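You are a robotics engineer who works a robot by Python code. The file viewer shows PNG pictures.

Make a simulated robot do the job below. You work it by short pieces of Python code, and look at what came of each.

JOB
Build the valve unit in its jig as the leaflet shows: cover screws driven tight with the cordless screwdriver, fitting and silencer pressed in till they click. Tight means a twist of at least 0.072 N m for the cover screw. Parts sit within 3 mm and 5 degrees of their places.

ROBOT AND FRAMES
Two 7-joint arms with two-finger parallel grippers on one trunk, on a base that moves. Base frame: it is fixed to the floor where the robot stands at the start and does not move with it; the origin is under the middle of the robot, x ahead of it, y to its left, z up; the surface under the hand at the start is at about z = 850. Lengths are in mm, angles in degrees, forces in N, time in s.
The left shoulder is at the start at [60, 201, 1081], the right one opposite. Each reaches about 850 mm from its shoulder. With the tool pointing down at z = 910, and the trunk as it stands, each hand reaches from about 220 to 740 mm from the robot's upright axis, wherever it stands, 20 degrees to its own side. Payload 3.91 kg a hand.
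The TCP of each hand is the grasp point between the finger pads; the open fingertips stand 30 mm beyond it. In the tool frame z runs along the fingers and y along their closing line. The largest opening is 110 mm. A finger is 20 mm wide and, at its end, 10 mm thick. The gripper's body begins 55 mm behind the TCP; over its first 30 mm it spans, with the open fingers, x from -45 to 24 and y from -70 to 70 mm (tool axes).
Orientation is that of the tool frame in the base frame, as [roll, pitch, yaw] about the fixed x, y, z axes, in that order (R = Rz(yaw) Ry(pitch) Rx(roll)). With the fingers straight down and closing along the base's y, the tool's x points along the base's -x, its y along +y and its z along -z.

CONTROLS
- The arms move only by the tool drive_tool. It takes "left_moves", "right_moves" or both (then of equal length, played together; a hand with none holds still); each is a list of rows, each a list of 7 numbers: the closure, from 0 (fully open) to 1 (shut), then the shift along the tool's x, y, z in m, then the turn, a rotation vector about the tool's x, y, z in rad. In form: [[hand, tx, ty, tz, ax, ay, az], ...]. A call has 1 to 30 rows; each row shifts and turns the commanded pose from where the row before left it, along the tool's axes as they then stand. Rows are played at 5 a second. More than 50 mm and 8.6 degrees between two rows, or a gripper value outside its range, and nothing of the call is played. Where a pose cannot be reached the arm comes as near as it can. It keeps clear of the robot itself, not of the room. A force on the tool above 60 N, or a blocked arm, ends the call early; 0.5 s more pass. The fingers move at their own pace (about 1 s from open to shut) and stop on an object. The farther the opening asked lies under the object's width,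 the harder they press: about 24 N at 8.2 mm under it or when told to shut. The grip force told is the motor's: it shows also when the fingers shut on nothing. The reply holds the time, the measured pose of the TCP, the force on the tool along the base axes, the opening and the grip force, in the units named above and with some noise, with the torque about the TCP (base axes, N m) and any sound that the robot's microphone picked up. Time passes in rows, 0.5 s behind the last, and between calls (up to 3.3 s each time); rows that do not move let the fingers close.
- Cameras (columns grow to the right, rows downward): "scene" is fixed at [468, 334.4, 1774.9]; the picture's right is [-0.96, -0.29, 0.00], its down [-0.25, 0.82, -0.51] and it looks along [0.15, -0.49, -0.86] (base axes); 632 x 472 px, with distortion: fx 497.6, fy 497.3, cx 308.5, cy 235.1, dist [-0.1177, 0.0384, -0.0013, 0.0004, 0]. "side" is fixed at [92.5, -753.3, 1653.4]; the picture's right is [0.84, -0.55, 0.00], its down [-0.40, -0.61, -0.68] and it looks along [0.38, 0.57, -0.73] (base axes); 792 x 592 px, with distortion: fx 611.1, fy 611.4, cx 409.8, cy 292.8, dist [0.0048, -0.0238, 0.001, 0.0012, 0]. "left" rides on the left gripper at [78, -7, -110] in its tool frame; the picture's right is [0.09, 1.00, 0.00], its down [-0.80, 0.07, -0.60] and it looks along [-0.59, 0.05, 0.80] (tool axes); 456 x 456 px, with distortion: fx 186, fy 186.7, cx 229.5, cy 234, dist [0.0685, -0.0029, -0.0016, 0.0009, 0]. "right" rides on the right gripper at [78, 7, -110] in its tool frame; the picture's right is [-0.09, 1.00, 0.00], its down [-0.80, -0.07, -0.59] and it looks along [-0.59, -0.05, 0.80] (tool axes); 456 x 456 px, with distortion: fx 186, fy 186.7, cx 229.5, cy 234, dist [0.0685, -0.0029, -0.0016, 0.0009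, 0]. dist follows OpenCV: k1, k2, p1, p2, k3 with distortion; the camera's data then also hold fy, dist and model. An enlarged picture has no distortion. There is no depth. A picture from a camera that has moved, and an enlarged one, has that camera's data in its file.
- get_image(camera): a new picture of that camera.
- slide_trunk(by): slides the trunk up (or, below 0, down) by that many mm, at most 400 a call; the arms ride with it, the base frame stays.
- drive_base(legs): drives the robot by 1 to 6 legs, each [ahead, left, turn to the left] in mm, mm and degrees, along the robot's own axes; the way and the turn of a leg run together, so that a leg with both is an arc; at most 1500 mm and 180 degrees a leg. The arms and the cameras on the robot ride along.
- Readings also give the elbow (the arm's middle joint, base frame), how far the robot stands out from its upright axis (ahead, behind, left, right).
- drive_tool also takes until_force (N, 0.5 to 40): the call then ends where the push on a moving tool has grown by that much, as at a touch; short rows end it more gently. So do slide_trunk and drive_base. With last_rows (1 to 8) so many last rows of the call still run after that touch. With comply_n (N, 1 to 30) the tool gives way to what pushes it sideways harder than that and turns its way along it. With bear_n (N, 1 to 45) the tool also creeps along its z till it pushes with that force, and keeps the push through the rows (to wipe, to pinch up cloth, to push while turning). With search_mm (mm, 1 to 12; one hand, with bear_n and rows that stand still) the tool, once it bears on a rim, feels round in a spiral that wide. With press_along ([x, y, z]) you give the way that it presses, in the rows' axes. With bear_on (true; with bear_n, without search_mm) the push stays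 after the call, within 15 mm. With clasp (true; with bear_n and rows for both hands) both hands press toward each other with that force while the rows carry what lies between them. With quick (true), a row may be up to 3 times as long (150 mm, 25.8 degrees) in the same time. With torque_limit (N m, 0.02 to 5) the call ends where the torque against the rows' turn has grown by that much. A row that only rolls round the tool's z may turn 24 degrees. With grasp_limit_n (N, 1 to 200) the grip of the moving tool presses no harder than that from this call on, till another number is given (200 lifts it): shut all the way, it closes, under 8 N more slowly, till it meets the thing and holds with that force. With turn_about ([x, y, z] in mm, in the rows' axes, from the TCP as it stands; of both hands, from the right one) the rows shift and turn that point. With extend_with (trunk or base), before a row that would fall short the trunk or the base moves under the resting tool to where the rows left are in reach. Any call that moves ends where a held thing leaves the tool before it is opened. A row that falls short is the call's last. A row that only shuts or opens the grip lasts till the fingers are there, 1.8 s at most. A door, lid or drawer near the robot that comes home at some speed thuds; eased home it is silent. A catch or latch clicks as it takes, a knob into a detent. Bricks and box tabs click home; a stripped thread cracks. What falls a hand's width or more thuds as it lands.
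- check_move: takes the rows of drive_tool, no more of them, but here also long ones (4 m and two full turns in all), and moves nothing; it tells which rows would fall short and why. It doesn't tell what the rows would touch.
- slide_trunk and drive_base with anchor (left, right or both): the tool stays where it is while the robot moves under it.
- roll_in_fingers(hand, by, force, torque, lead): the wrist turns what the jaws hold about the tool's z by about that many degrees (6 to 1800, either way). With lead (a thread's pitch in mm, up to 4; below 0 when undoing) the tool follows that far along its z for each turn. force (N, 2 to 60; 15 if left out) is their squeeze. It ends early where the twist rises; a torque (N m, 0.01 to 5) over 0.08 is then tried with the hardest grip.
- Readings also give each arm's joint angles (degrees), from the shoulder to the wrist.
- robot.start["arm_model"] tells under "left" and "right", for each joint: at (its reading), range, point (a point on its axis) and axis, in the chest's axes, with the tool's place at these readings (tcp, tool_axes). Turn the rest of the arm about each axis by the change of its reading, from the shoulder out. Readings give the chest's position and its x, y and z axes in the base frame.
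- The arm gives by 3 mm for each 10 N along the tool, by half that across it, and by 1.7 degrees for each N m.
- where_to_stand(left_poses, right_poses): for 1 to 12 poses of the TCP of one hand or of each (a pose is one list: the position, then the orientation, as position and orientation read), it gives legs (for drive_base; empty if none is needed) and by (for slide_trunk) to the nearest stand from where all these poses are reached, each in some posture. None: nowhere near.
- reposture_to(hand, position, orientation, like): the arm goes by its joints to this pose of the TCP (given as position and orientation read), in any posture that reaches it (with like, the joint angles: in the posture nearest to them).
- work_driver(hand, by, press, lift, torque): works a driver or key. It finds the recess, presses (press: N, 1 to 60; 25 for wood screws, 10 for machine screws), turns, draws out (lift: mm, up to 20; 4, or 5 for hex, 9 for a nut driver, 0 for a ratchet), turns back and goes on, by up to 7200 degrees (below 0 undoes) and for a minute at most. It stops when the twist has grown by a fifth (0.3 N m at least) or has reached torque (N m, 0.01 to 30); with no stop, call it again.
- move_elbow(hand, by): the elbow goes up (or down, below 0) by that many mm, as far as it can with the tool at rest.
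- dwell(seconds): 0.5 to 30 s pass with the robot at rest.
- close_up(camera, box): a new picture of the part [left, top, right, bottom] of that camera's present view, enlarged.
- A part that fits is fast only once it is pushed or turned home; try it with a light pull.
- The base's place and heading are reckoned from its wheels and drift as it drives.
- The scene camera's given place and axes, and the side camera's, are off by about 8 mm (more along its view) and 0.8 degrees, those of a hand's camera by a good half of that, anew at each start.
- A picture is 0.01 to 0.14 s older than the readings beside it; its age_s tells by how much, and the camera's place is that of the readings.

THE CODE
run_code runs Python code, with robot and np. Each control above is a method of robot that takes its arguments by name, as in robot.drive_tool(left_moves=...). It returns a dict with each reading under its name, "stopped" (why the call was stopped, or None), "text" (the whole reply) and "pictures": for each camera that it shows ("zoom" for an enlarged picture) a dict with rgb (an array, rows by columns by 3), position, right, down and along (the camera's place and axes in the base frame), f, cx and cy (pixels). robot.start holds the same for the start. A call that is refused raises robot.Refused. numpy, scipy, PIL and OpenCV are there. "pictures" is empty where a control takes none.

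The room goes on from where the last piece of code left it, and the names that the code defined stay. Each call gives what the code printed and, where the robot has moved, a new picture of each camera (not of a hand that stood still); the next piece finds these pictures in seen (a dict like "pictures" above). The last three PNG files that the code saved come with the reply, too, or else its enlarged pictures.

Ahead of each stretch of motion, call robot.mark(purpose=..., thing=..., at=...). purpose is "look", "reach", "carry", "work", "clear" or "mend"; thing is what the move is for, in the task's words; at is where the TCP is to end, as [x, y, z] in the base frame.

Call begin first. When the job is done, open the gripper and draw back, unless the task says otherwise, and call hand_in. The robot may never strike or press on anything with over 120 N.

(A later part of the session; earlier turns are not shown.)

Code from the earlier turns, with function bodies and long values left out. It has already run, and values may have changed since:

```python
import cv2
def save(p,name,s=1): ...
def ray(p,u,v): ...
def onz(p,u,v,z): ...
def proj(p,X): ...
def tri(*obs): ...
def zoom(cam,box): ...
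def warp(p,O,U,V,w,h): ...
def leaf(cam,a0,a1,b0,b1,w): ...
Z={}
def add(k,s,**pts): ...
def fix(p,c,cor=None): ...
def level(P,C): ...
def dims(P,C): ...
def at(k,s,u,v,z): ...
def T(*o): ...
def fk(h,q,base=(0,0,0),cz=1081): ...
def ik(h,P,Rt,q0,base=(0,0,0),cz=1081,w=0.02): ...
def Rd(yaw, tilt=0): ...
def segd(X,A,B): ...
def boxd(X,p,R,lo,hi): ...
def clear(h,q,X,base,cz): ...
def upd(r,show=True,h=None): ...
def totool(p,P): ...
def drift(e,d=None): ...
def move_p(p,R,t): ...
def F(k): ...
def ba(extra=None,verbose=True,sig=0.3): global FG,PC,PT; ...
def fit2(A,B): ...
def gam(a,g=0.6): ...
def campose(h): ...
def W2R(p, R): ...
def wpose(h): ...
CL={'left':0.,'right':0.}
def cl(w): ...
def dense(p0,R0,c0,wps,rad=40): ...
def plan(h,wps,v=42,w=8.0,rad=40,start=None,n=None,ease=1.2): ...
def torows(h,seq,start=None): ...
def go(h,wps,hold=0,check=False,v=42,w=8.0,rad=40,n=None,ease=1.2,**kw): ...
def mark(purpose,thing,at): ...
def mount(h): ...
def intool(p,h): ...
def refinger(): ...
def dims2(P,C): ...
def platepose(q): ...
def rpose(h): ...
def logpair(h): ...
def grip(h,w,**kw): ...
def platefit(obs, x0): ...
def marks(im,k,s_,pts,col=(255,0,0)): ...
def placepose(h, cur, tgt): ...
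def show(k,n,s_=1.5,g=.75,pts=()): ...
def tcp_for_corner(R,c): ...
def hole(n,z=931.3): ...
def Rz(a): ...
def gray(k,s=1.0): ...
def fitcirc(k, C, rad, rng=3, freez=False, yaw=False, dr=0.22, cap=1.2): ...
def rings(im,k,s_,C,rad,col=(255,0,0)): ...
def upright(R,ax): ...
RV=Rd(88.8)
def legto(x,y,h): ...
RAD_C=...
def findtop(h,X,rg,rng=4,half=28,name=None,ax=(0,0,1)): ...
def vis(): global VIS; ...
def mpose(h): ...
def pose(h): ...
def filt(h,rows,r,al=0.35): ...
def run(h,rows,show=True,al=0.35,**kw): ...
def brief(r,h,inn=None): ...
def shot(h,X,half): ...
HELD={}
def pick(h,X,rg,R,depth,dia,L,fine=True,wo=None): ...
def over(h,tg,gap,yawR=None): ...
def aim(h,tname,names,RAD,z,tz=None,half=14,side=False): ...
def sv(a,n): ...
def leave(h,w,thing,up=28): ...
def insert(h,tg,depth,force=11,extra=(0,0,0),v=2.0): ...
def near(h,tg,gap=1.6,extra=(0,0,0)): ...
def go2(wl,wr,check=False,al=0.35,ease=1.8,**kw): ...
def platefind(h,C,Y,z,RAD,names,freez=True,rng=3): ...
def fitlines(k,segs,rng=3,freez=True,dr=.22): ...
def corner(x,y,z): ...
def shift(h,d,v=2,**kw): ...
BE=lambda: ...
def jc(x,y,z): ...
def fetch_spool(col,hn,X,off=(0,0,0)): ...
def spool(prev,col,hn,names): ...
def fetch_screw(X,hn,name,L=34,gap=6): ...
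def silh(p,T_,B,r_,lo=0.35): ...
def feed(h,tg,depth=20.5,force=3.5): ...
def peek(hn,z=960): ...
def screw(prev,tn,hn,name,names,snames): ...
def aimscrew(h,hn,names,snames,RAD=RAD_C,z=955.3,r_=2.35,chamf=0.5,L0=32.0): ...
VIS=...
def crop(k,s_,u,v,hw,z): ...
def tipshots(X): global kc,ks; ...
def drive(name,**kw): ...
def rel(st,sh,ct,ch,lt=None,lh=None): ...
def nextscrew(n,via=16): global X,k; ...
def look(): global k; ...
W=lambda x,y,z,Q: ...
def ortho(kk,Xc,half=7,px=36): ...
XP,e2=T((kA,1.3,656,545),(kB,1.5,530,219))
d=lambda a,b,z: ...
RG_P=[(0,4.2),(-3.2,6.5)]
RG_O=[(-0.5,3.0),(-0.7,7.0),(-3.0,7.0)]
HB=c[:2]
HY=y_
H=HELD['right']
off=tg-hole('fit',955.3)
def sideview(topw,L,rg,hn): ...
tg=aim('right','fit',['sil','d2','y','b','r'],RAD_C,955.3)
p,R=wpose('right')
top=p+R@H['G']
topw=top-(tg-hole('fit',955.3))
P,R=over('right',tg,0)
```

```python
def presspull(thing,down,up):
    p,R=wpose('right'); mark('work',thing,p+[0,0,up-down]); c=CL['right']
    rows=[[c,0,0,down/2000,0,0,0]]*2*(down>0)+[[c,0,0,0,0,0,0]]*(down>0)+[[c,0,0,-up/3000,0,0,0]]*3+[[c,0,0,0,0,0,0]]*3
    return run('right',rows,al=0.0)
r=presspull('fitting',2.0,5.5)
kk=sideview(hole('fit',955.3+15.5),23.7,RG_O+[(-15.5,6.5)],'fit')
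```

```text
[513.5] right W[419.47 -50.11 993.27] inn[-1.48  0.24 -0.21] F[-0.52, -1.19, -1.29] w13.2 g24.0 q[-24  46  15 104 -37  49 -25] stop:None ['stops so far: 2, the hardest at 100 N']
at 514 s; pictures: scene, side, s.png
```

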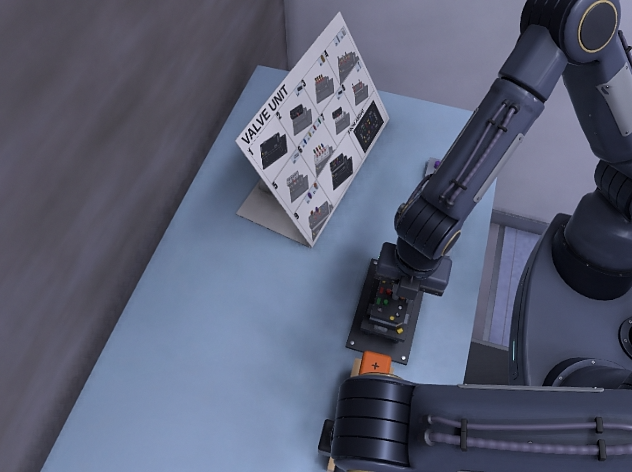

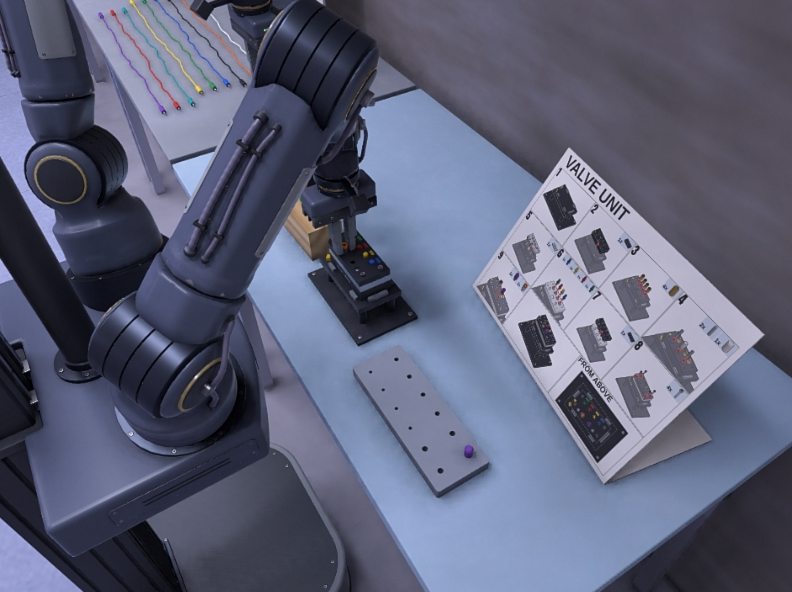

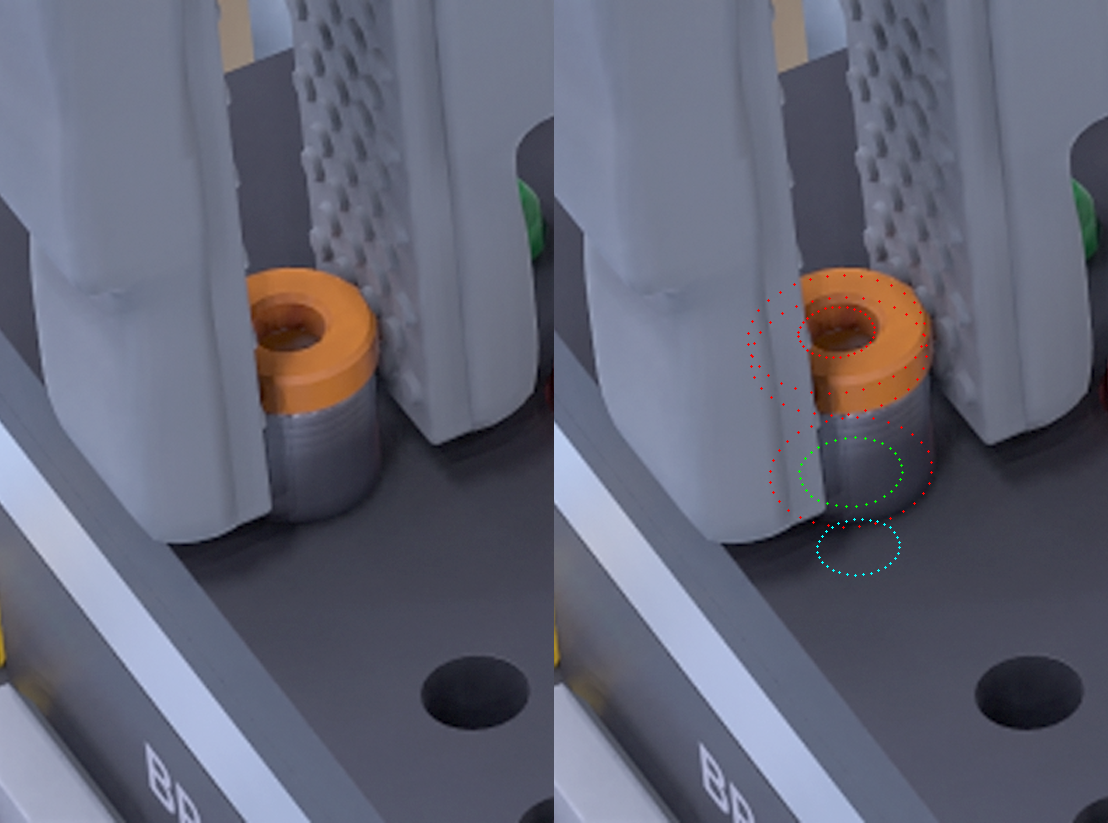

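```python
r=presspull('fitting',0,0.8)
kk=sideview(hole('fit',955.3+15.5),23.7,RG_O+[(-15.5,6.5)],'fit')
```

```text
[514.8] right W[419.47 -50.11 994.07] inn[ 0.22  1.44 -1.88] F[-0.03, -0.42, -4.43] w13.2 g24.0 q[-24  46  15 104 -36  49 -25] stop:None ['stops so far: 2, the hardest at 100 N']
at 515 s; pictures: scene, side, s.png
```

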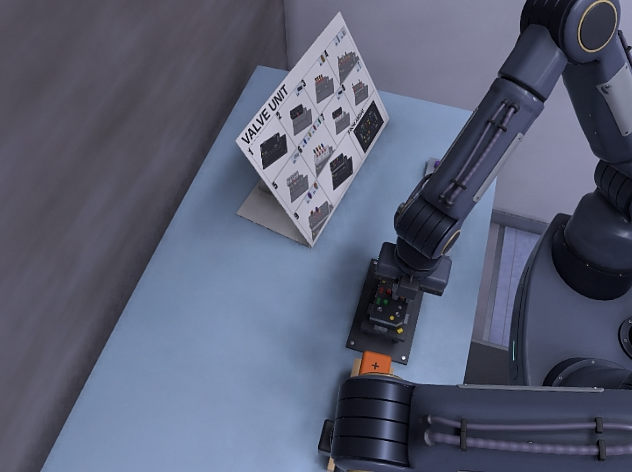

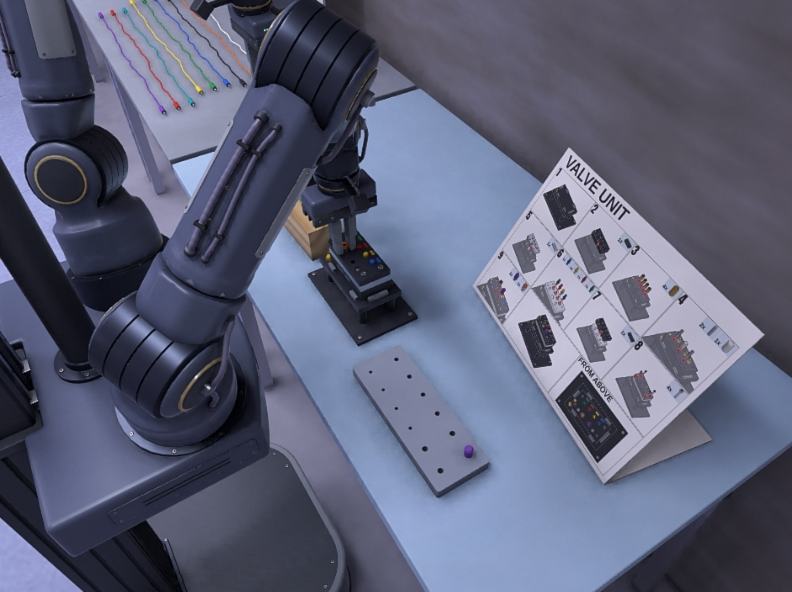

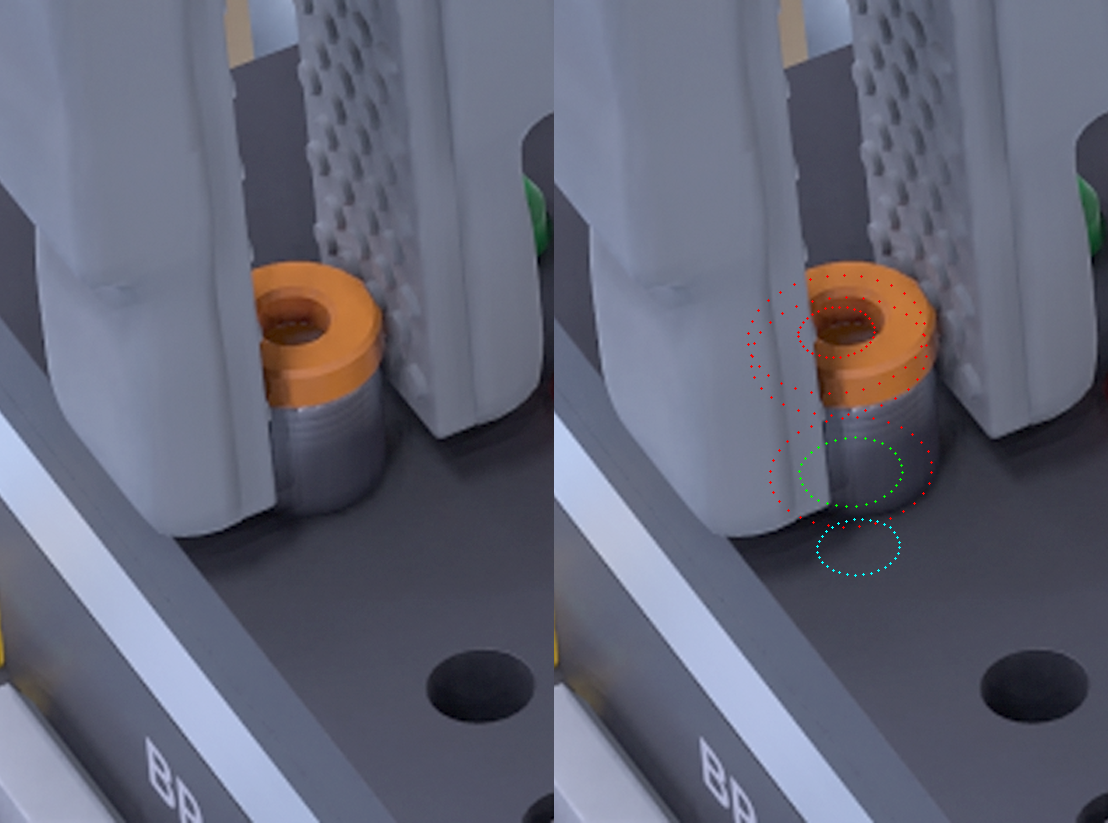

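```python
p,R=wpose('right'); mark('clear','fitting',p+[0,0,30])
r=run('right',[[CL['right'],0,0,0.0015,0,0,0],[cl(19),0,0,0,0,0,0]],al=0.0)
if r['right_grip_width']>16.5:
    p,R=wpose('right'); PH=XP+[0.3,-2.0,30+14]; mark('reach','silencer',XP+[0,0,19])
    r=go('right',[(p+[0,0,26],R,cl(19),10),(np.array([p[0]-6,-190,p[2]+24]),RV,cl(25),60),(PH+[0,0,30],RV,cl(25),26),(PH,RV)],v=38)
    VIS.clear(); X1,s1=findtop('right',XP+[0.3,-2.0,0],RG_P,rng=4); print(X1,s1)
    print(platefind('scene',HB,HY,955.3,RAD_C,['sil','d1','d2'],freez=False)); vis()
```

```text
[515.8] right W[419.46 -50.11 992.57] inn[-0.02  1.4  -0.4 ] F[0.4, 0.7, -0.4] w18.9 g0.1 q[-24  46  15 104 -36  49 -25] stop:None ['stops so far: 2, the hardest at 100 N']
[519.0] right W[ 400.8  -435.47  932.09] inn[0.47 1.11 0.65] F[-0.3, 1.3, -0.4] w24.7 g0.1 q[ 29  29   4 115 -38  33 -84] stop:None ['stops so far: 2, the hardest at 100 N']
[ 400.39 -436.7   887.86] 0.6530905642359568
(array([434.34, -63.42, 955.3 ]), np.float64(-1.538754679196903), np.float64(0.98))
at 519 s; pictures: scene, right, side, v.png
```

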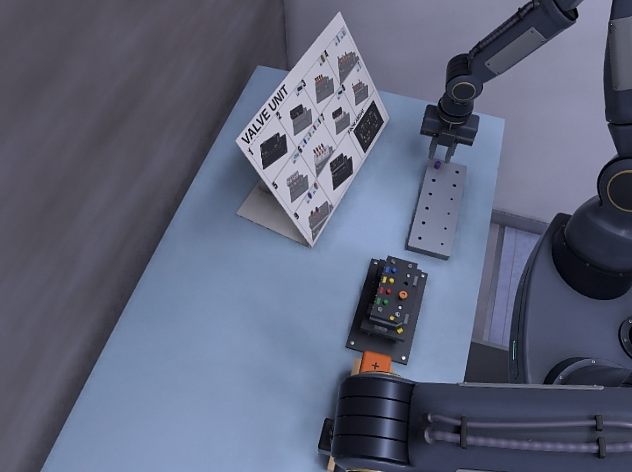

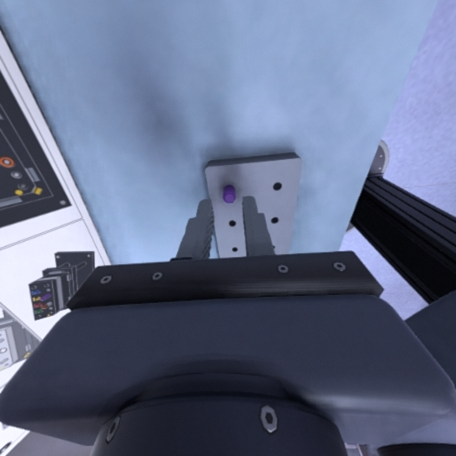

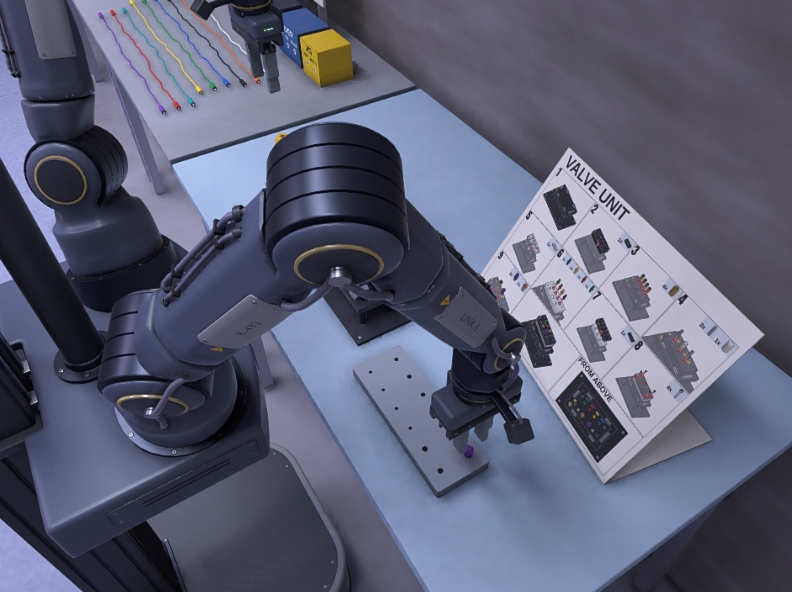

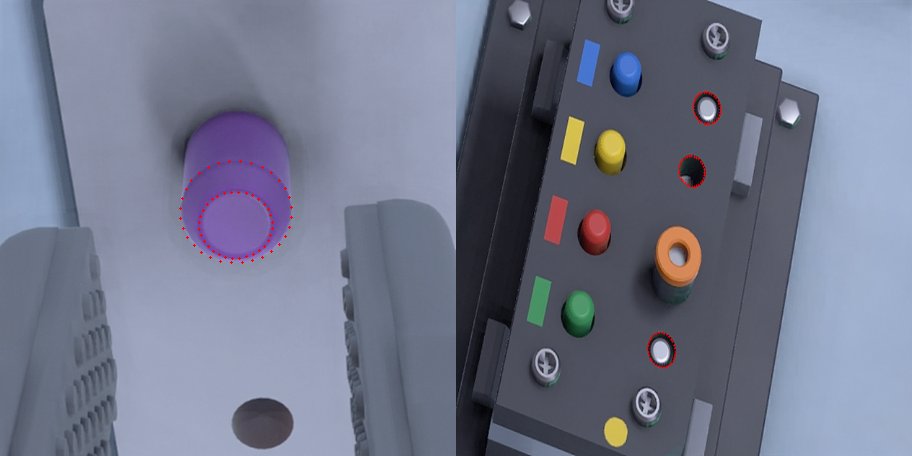

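```python
VIS.clear(); HB=np.array([434.34,-63.42]); HY=-1.54
mark('reach','silencer',X1+[0,0,18])
r=pick('right',X1+[0,0.3,0],RG_P,RV,12,13,25.7); vis()
if r is not None and not r['stopped'] and 9<r['right_grip_width']<14.5:
    HELD['right']['foot']=(25.7,2.9); H=HELD['right']
    tg=hole('sil',955.3)+[1.9,-1.8,0.5]
    P,R=over('right',tg,6); p,R0=wpose('right'); mark('carry','silencer',P-[0,0,14])
    r=go('right',[(p+[0,0,26],R0,None,8),(np.array([p[0]+4,p[1]+80,P[2]+16]),R,None,45),(P+[0,0,18],R,None,16),(P,R)],v=36)
    tg=aim('right','sil',['d2','y','b'],RAD_C,955.3)
    p,R=wpose('right'); top=p+R@H['G']; topw=top-(tg-hole('sil',955.3)); kk=sideview(topw,25.7,RG_P+[(-17.5,6.5)],'sil')
```

```text
[519.9] right W[ 400.49 -436.2   906.29] inn[0.26 0.57 1.22] F[-0.6, 0.9, 0.5] w24.7 g0.1 q[ 29  33   2 114 -40  29 -82] stop:None ['stops so far: 2, the hardest at 100 N']
before closing, top in tool [-0.53 -0.46 18.43] 0.73
[520.7] right W[ 400.56 -436.24  906.7 ] inn[ 0.21 -0.13  1.18] F[0.01, 0.11, 0.04] w11.7 g24.3 q[ 29  33   2 114 -40  30 -82] stop:None ['stops so far: 2, the hardest at 100 N']
held top in tool [-1.18 -0.44 18.84] 0.74
[524.0] right W[ 419.42  -80.92 1006.01] inn[ 0.11  0.2  -0.93] F[0.5, -0.4, -0.1] w11.7 g24.2 q[-19  42  17 107 -37  50 -28] stop:None ['stops so far: 2, the hardest at 100 N']
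holes [ 1.53 -1.8   0.65 -0.25] 0.87 held moved [0.2  0.09] 0.78 foot-target [0.54 0.08 5.53]
at 524 s; pictures: scene, right, side, v.png, aim.png, s.png
```

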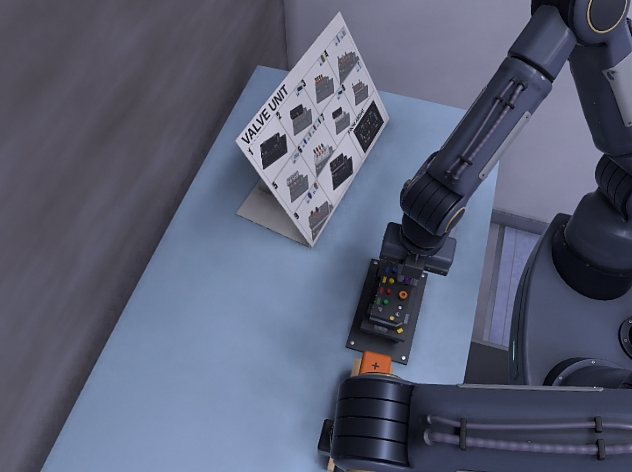

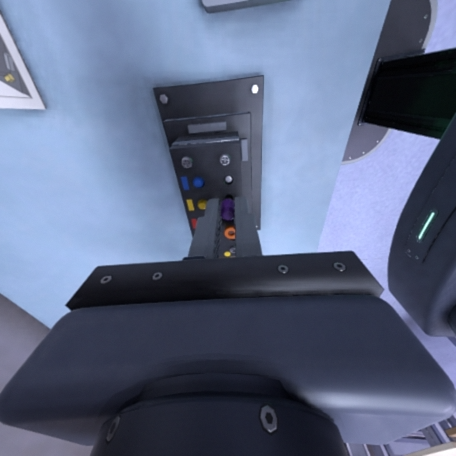

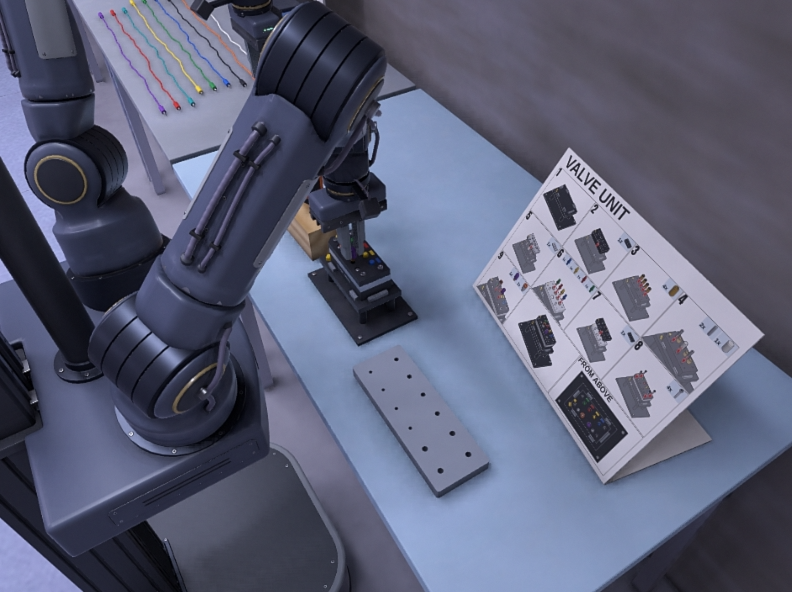

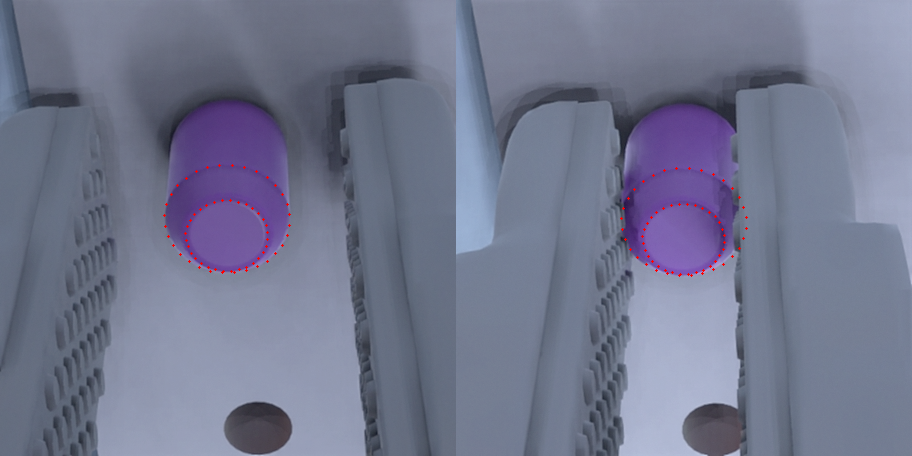

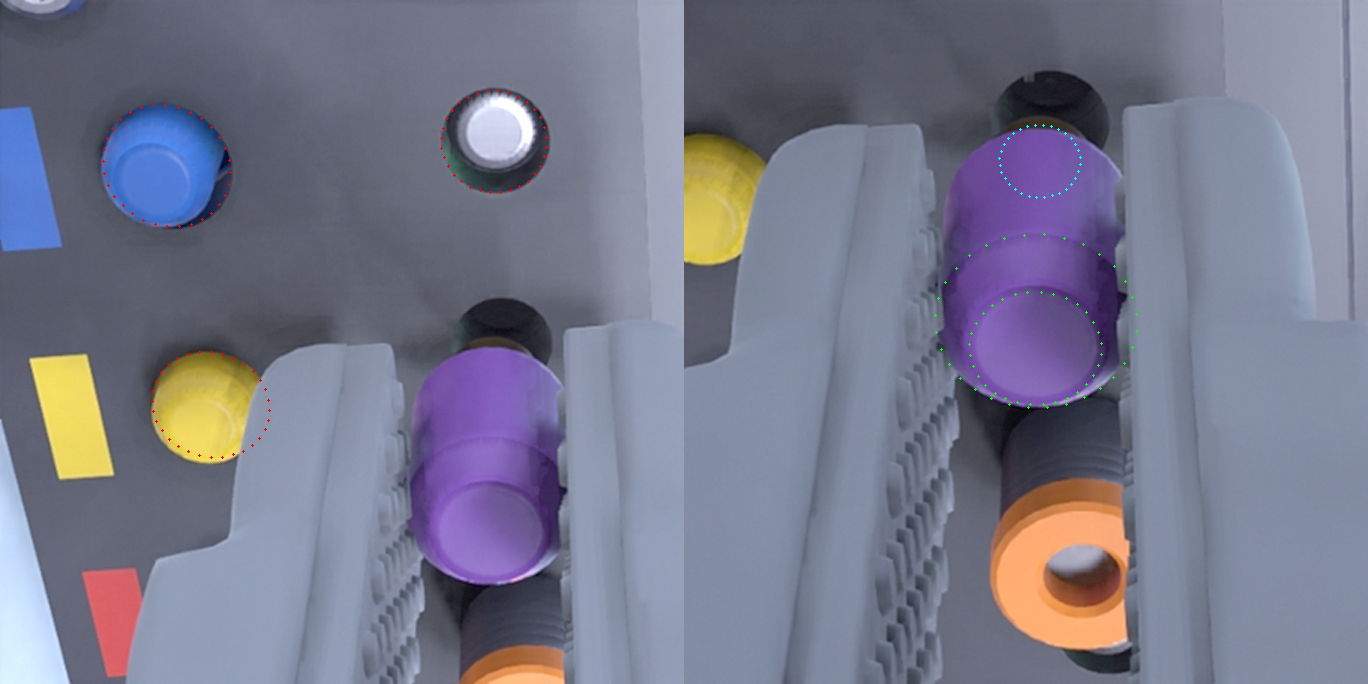

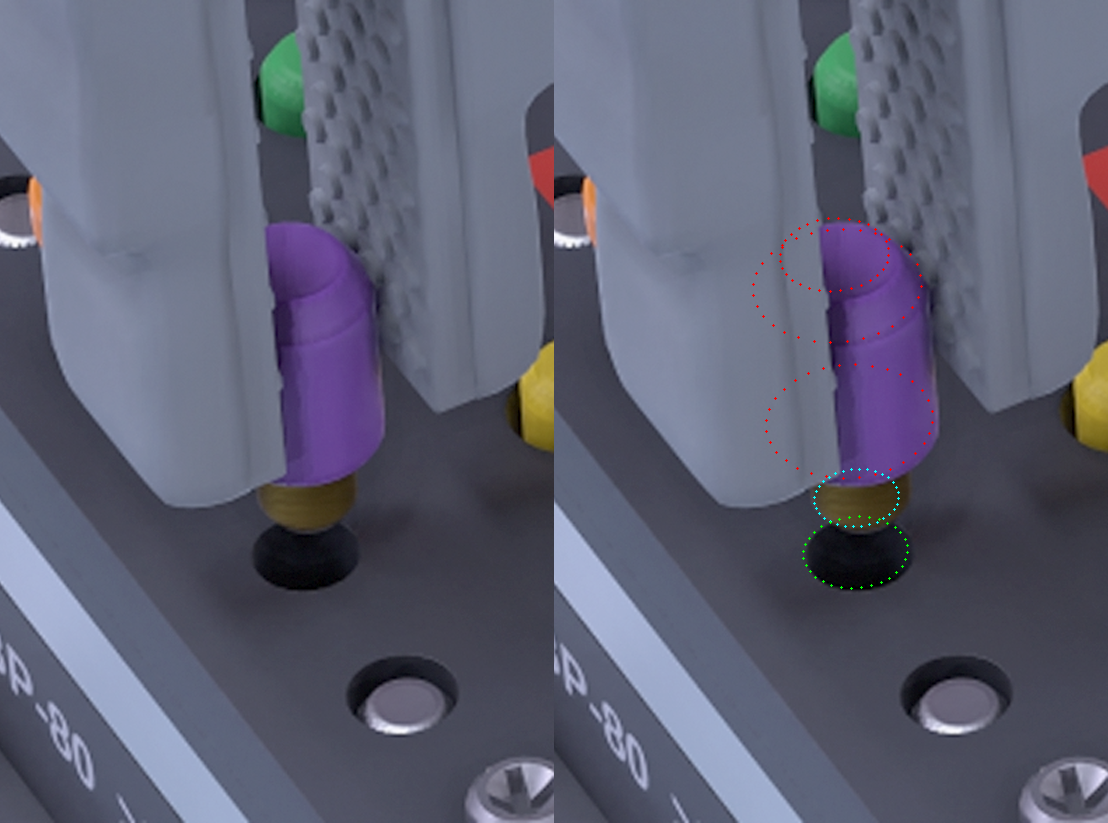

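```python
H['L']=26.1
P,R=over('right',tg,0); mark('work','silencer',P-[0,0,8.2])
r,dep=insert('right',tg,8.8,force=13,extra=(0.0,0.3,0),v=1.5)
kk=sideview(hole('sil',955.3+17.8),26,RG_P+[(-17.8,6.5)],'sil')
```

```text
[526.5] right W[418.78 -79.4  993.93] inn[-0.08  1.31  3.84] F[0.1, -2.0, 10.8] w11.7 g23.9 q[-19  43  16 108 -38  48 -27] stop:None ['heard: snap', 'stops so far: 2, the hardest at 100 N']
foot - rim [-0.05  1.57 -3.72]
at 527 s; pictures: scene, right, side, s.png
```

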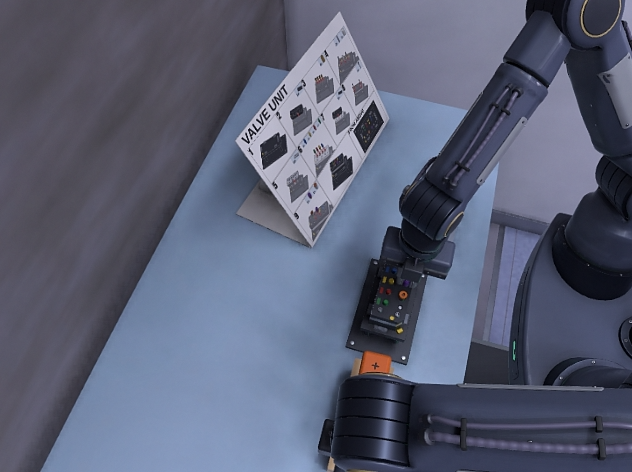

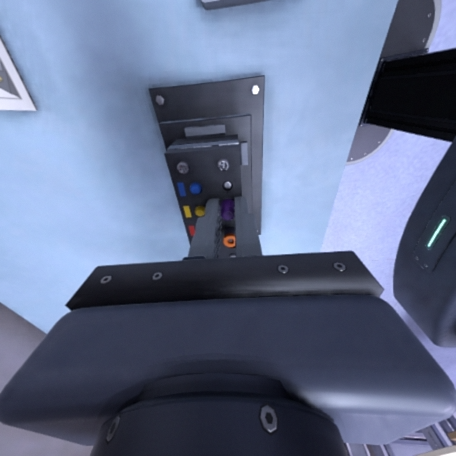

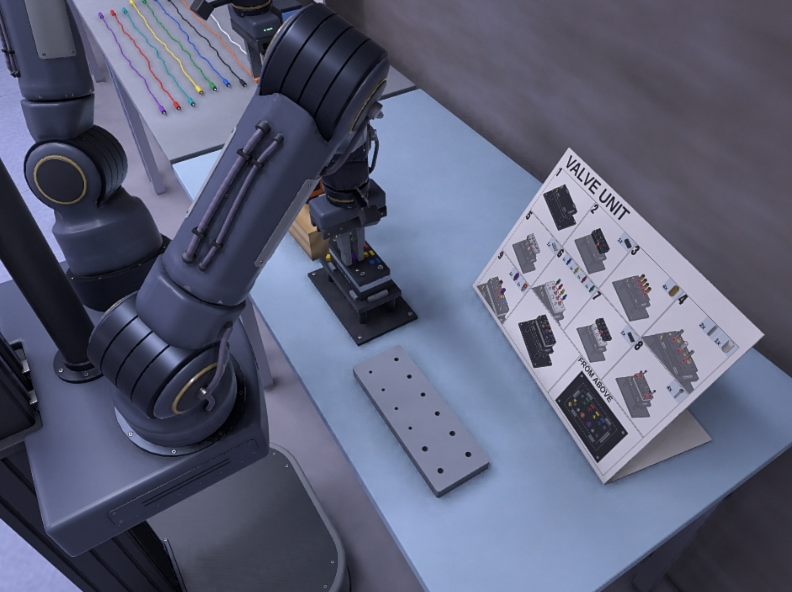

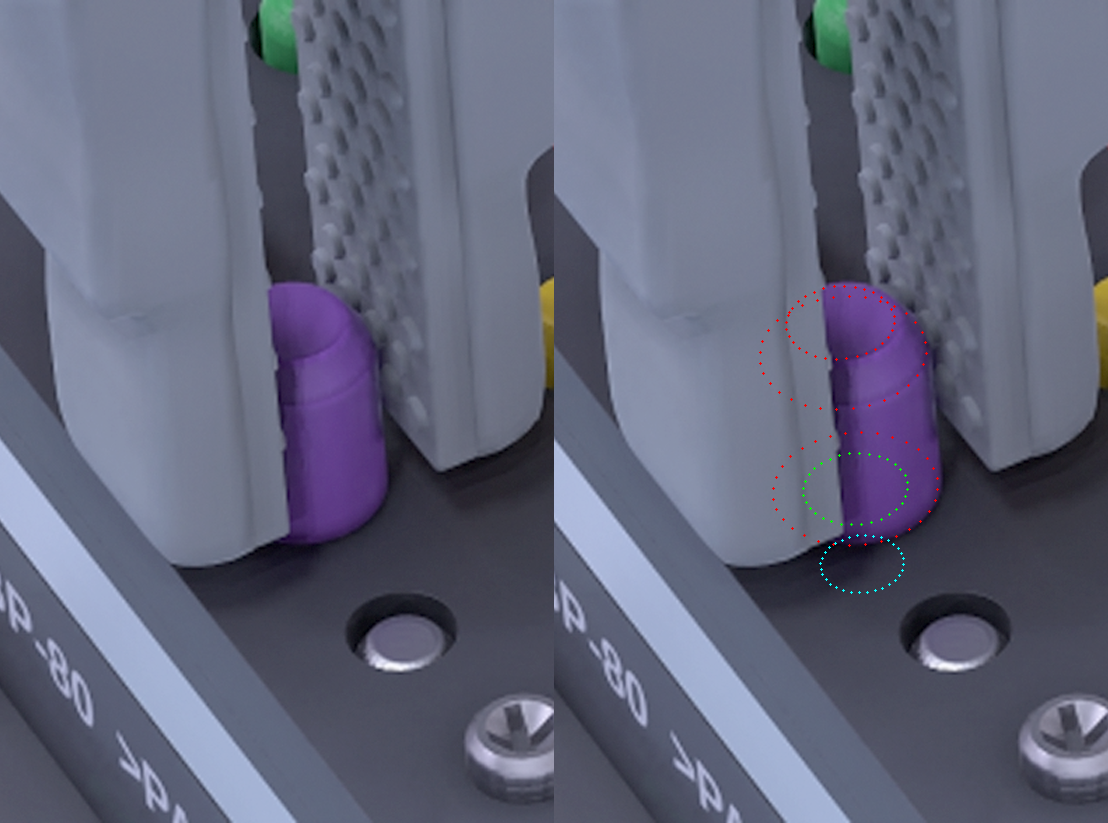

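```python
r=presspull('silencer',0,4.9)
kk=sideview(hole('sil',955.3+17.8),26,RG_P+[(-17.8,6.5)],'sil')
```

```text
[527.8] right W[418.8  -79.41 993.89] inn[ 0.02 -0.01 -4.94] F[-0.23, -1.13, -0.73] w11.7 g24.5 q[-19  43  16 108 -38  48 -27] stop:None ['stops so far: 2, the hardest at 100 N']
at 528 s; pictures: scene, side, s.png
```

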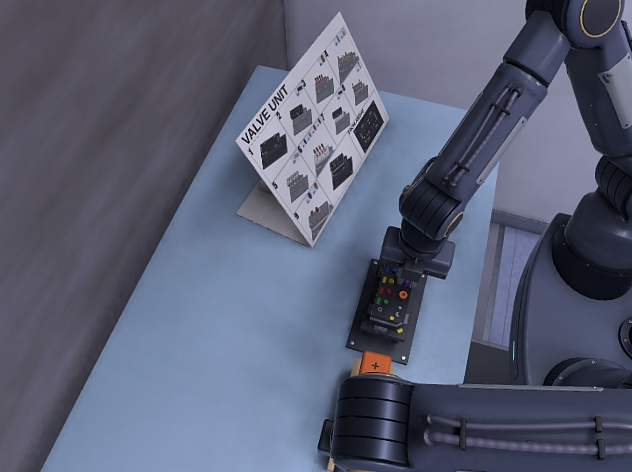

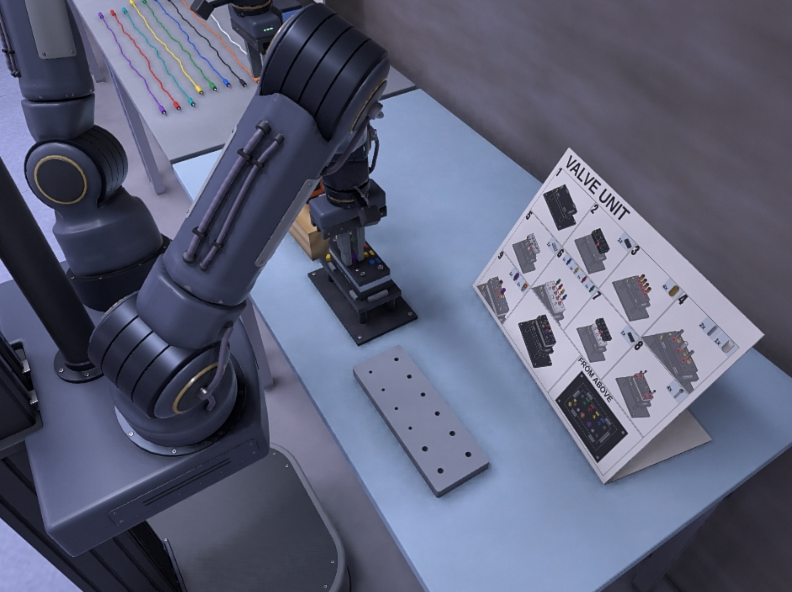

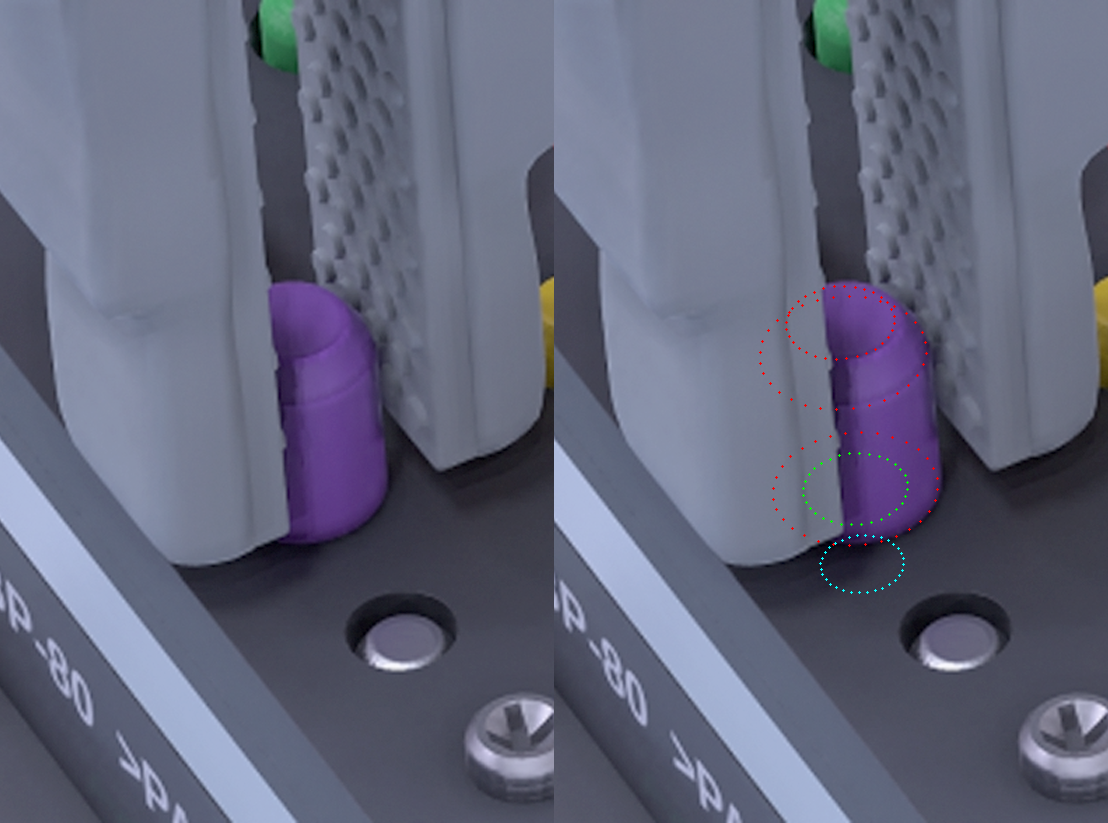

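```python
r=presspull('silencer',0,1.0)
kk=sideview(hole('sil',955.3+17.8),26,RG_P+[(-17.8,6.5)],'sil')
```

```text
[529.1] right W[418.8  -79.41 994.89] inn[ 0.07  0.13 -0.89] F[0.39, -0.94, -4.58] w11.7 g24.5 q[-19  43  16 108 -38  48 -27] stop:None ['stops so far: 2, the hardest at 100 N']
at 529 s; pictures: scene, side, s.png
```

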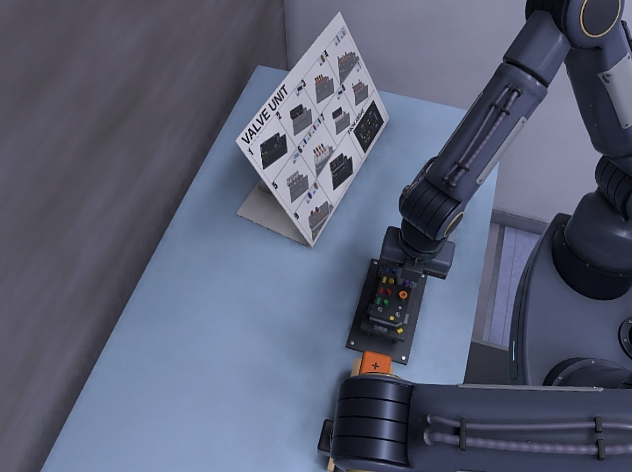

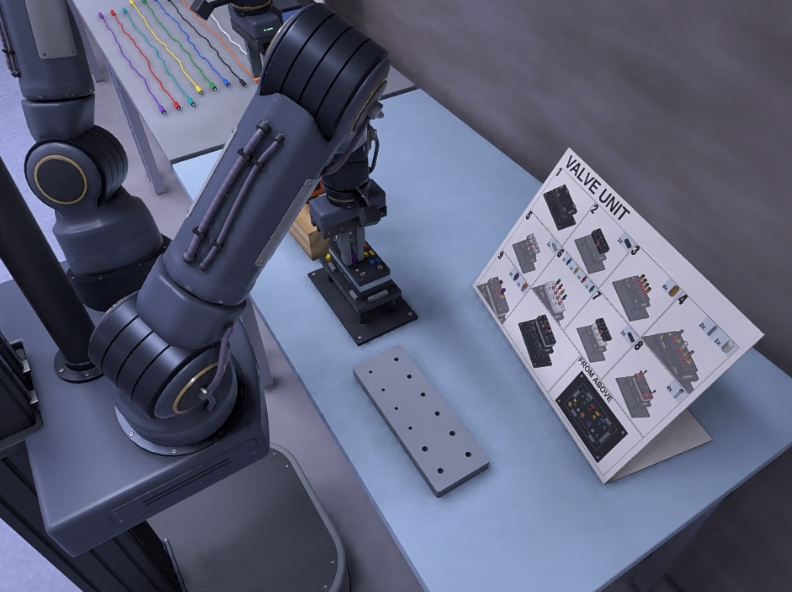

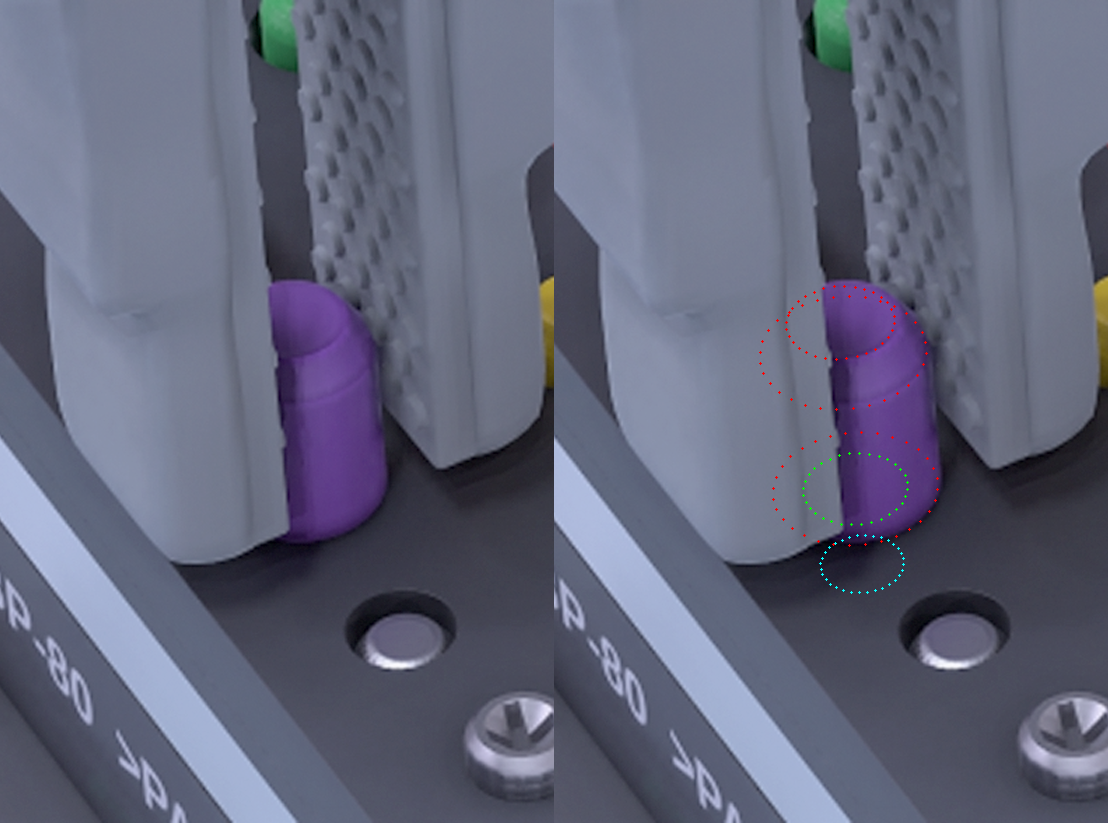

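```python
p,R=wpose('right'); mark('clear','silencer',[405,-400,1160])
r=run('right',[[CL['right'],0,0,0.0015,0,0,0],[cl(18),0,0,0,0,0,0]],al=0.0)
if r['right_grip_width']>15.5:
    p,R=wpose('right')
    r=go('right',[(p+[0,0,45],R,cl(18),20),(np.array([405,-400,1160.]),RV,cl(80))],v=40)
C=np.array([[390,-140,880],[480,10,975],[390,10,880],[480,-140,975]])
k1=shot('side',C,8); show(k1,'s.png',1.4,.7)
k2=shot('scene',C,8); show(k2,'c.png',1.6,.7)
print(platefind('scene',HB,HY,955.3,RAD_C,['d1','d2'],freez=False))
z=robot.close_up(camera='side',box=[545,355,645,470])['pictures']['zoom']['rgb']; sv(cv2.resize(gam(z,.7),None,fx=1.4,fy=1.4,interpolation=cv2.INTER_CUBIC),'l.png')
```

```text
[530.0] right W[418.8  -79.41 993.39] inn[-0.3  -0.12  0.01] F[0.0, -0.1, 0.3] w17.9 g0.0 q[-19  43  16 108 -38  49 -27] stop:None ['stops so far: 2, the hardest at 100 N']
[533.2] right W[ 405.38 -400.35 1159.58] inn[ 1.1  -1.   -1.21] F[-0.2, -0.6, 0.7] w79.7 g0.0 q[ 16   4   9 103 -22  72 -90] stop:None ['stops so far: 2, the hardest at 100 N']
(array([434.15, -63.52, 955.3 ]), np.float64(-1.6849700383513955), np.float64(0.98))
at 533 s; pictures: scene, right, side, s.png, c.png, l.png
```

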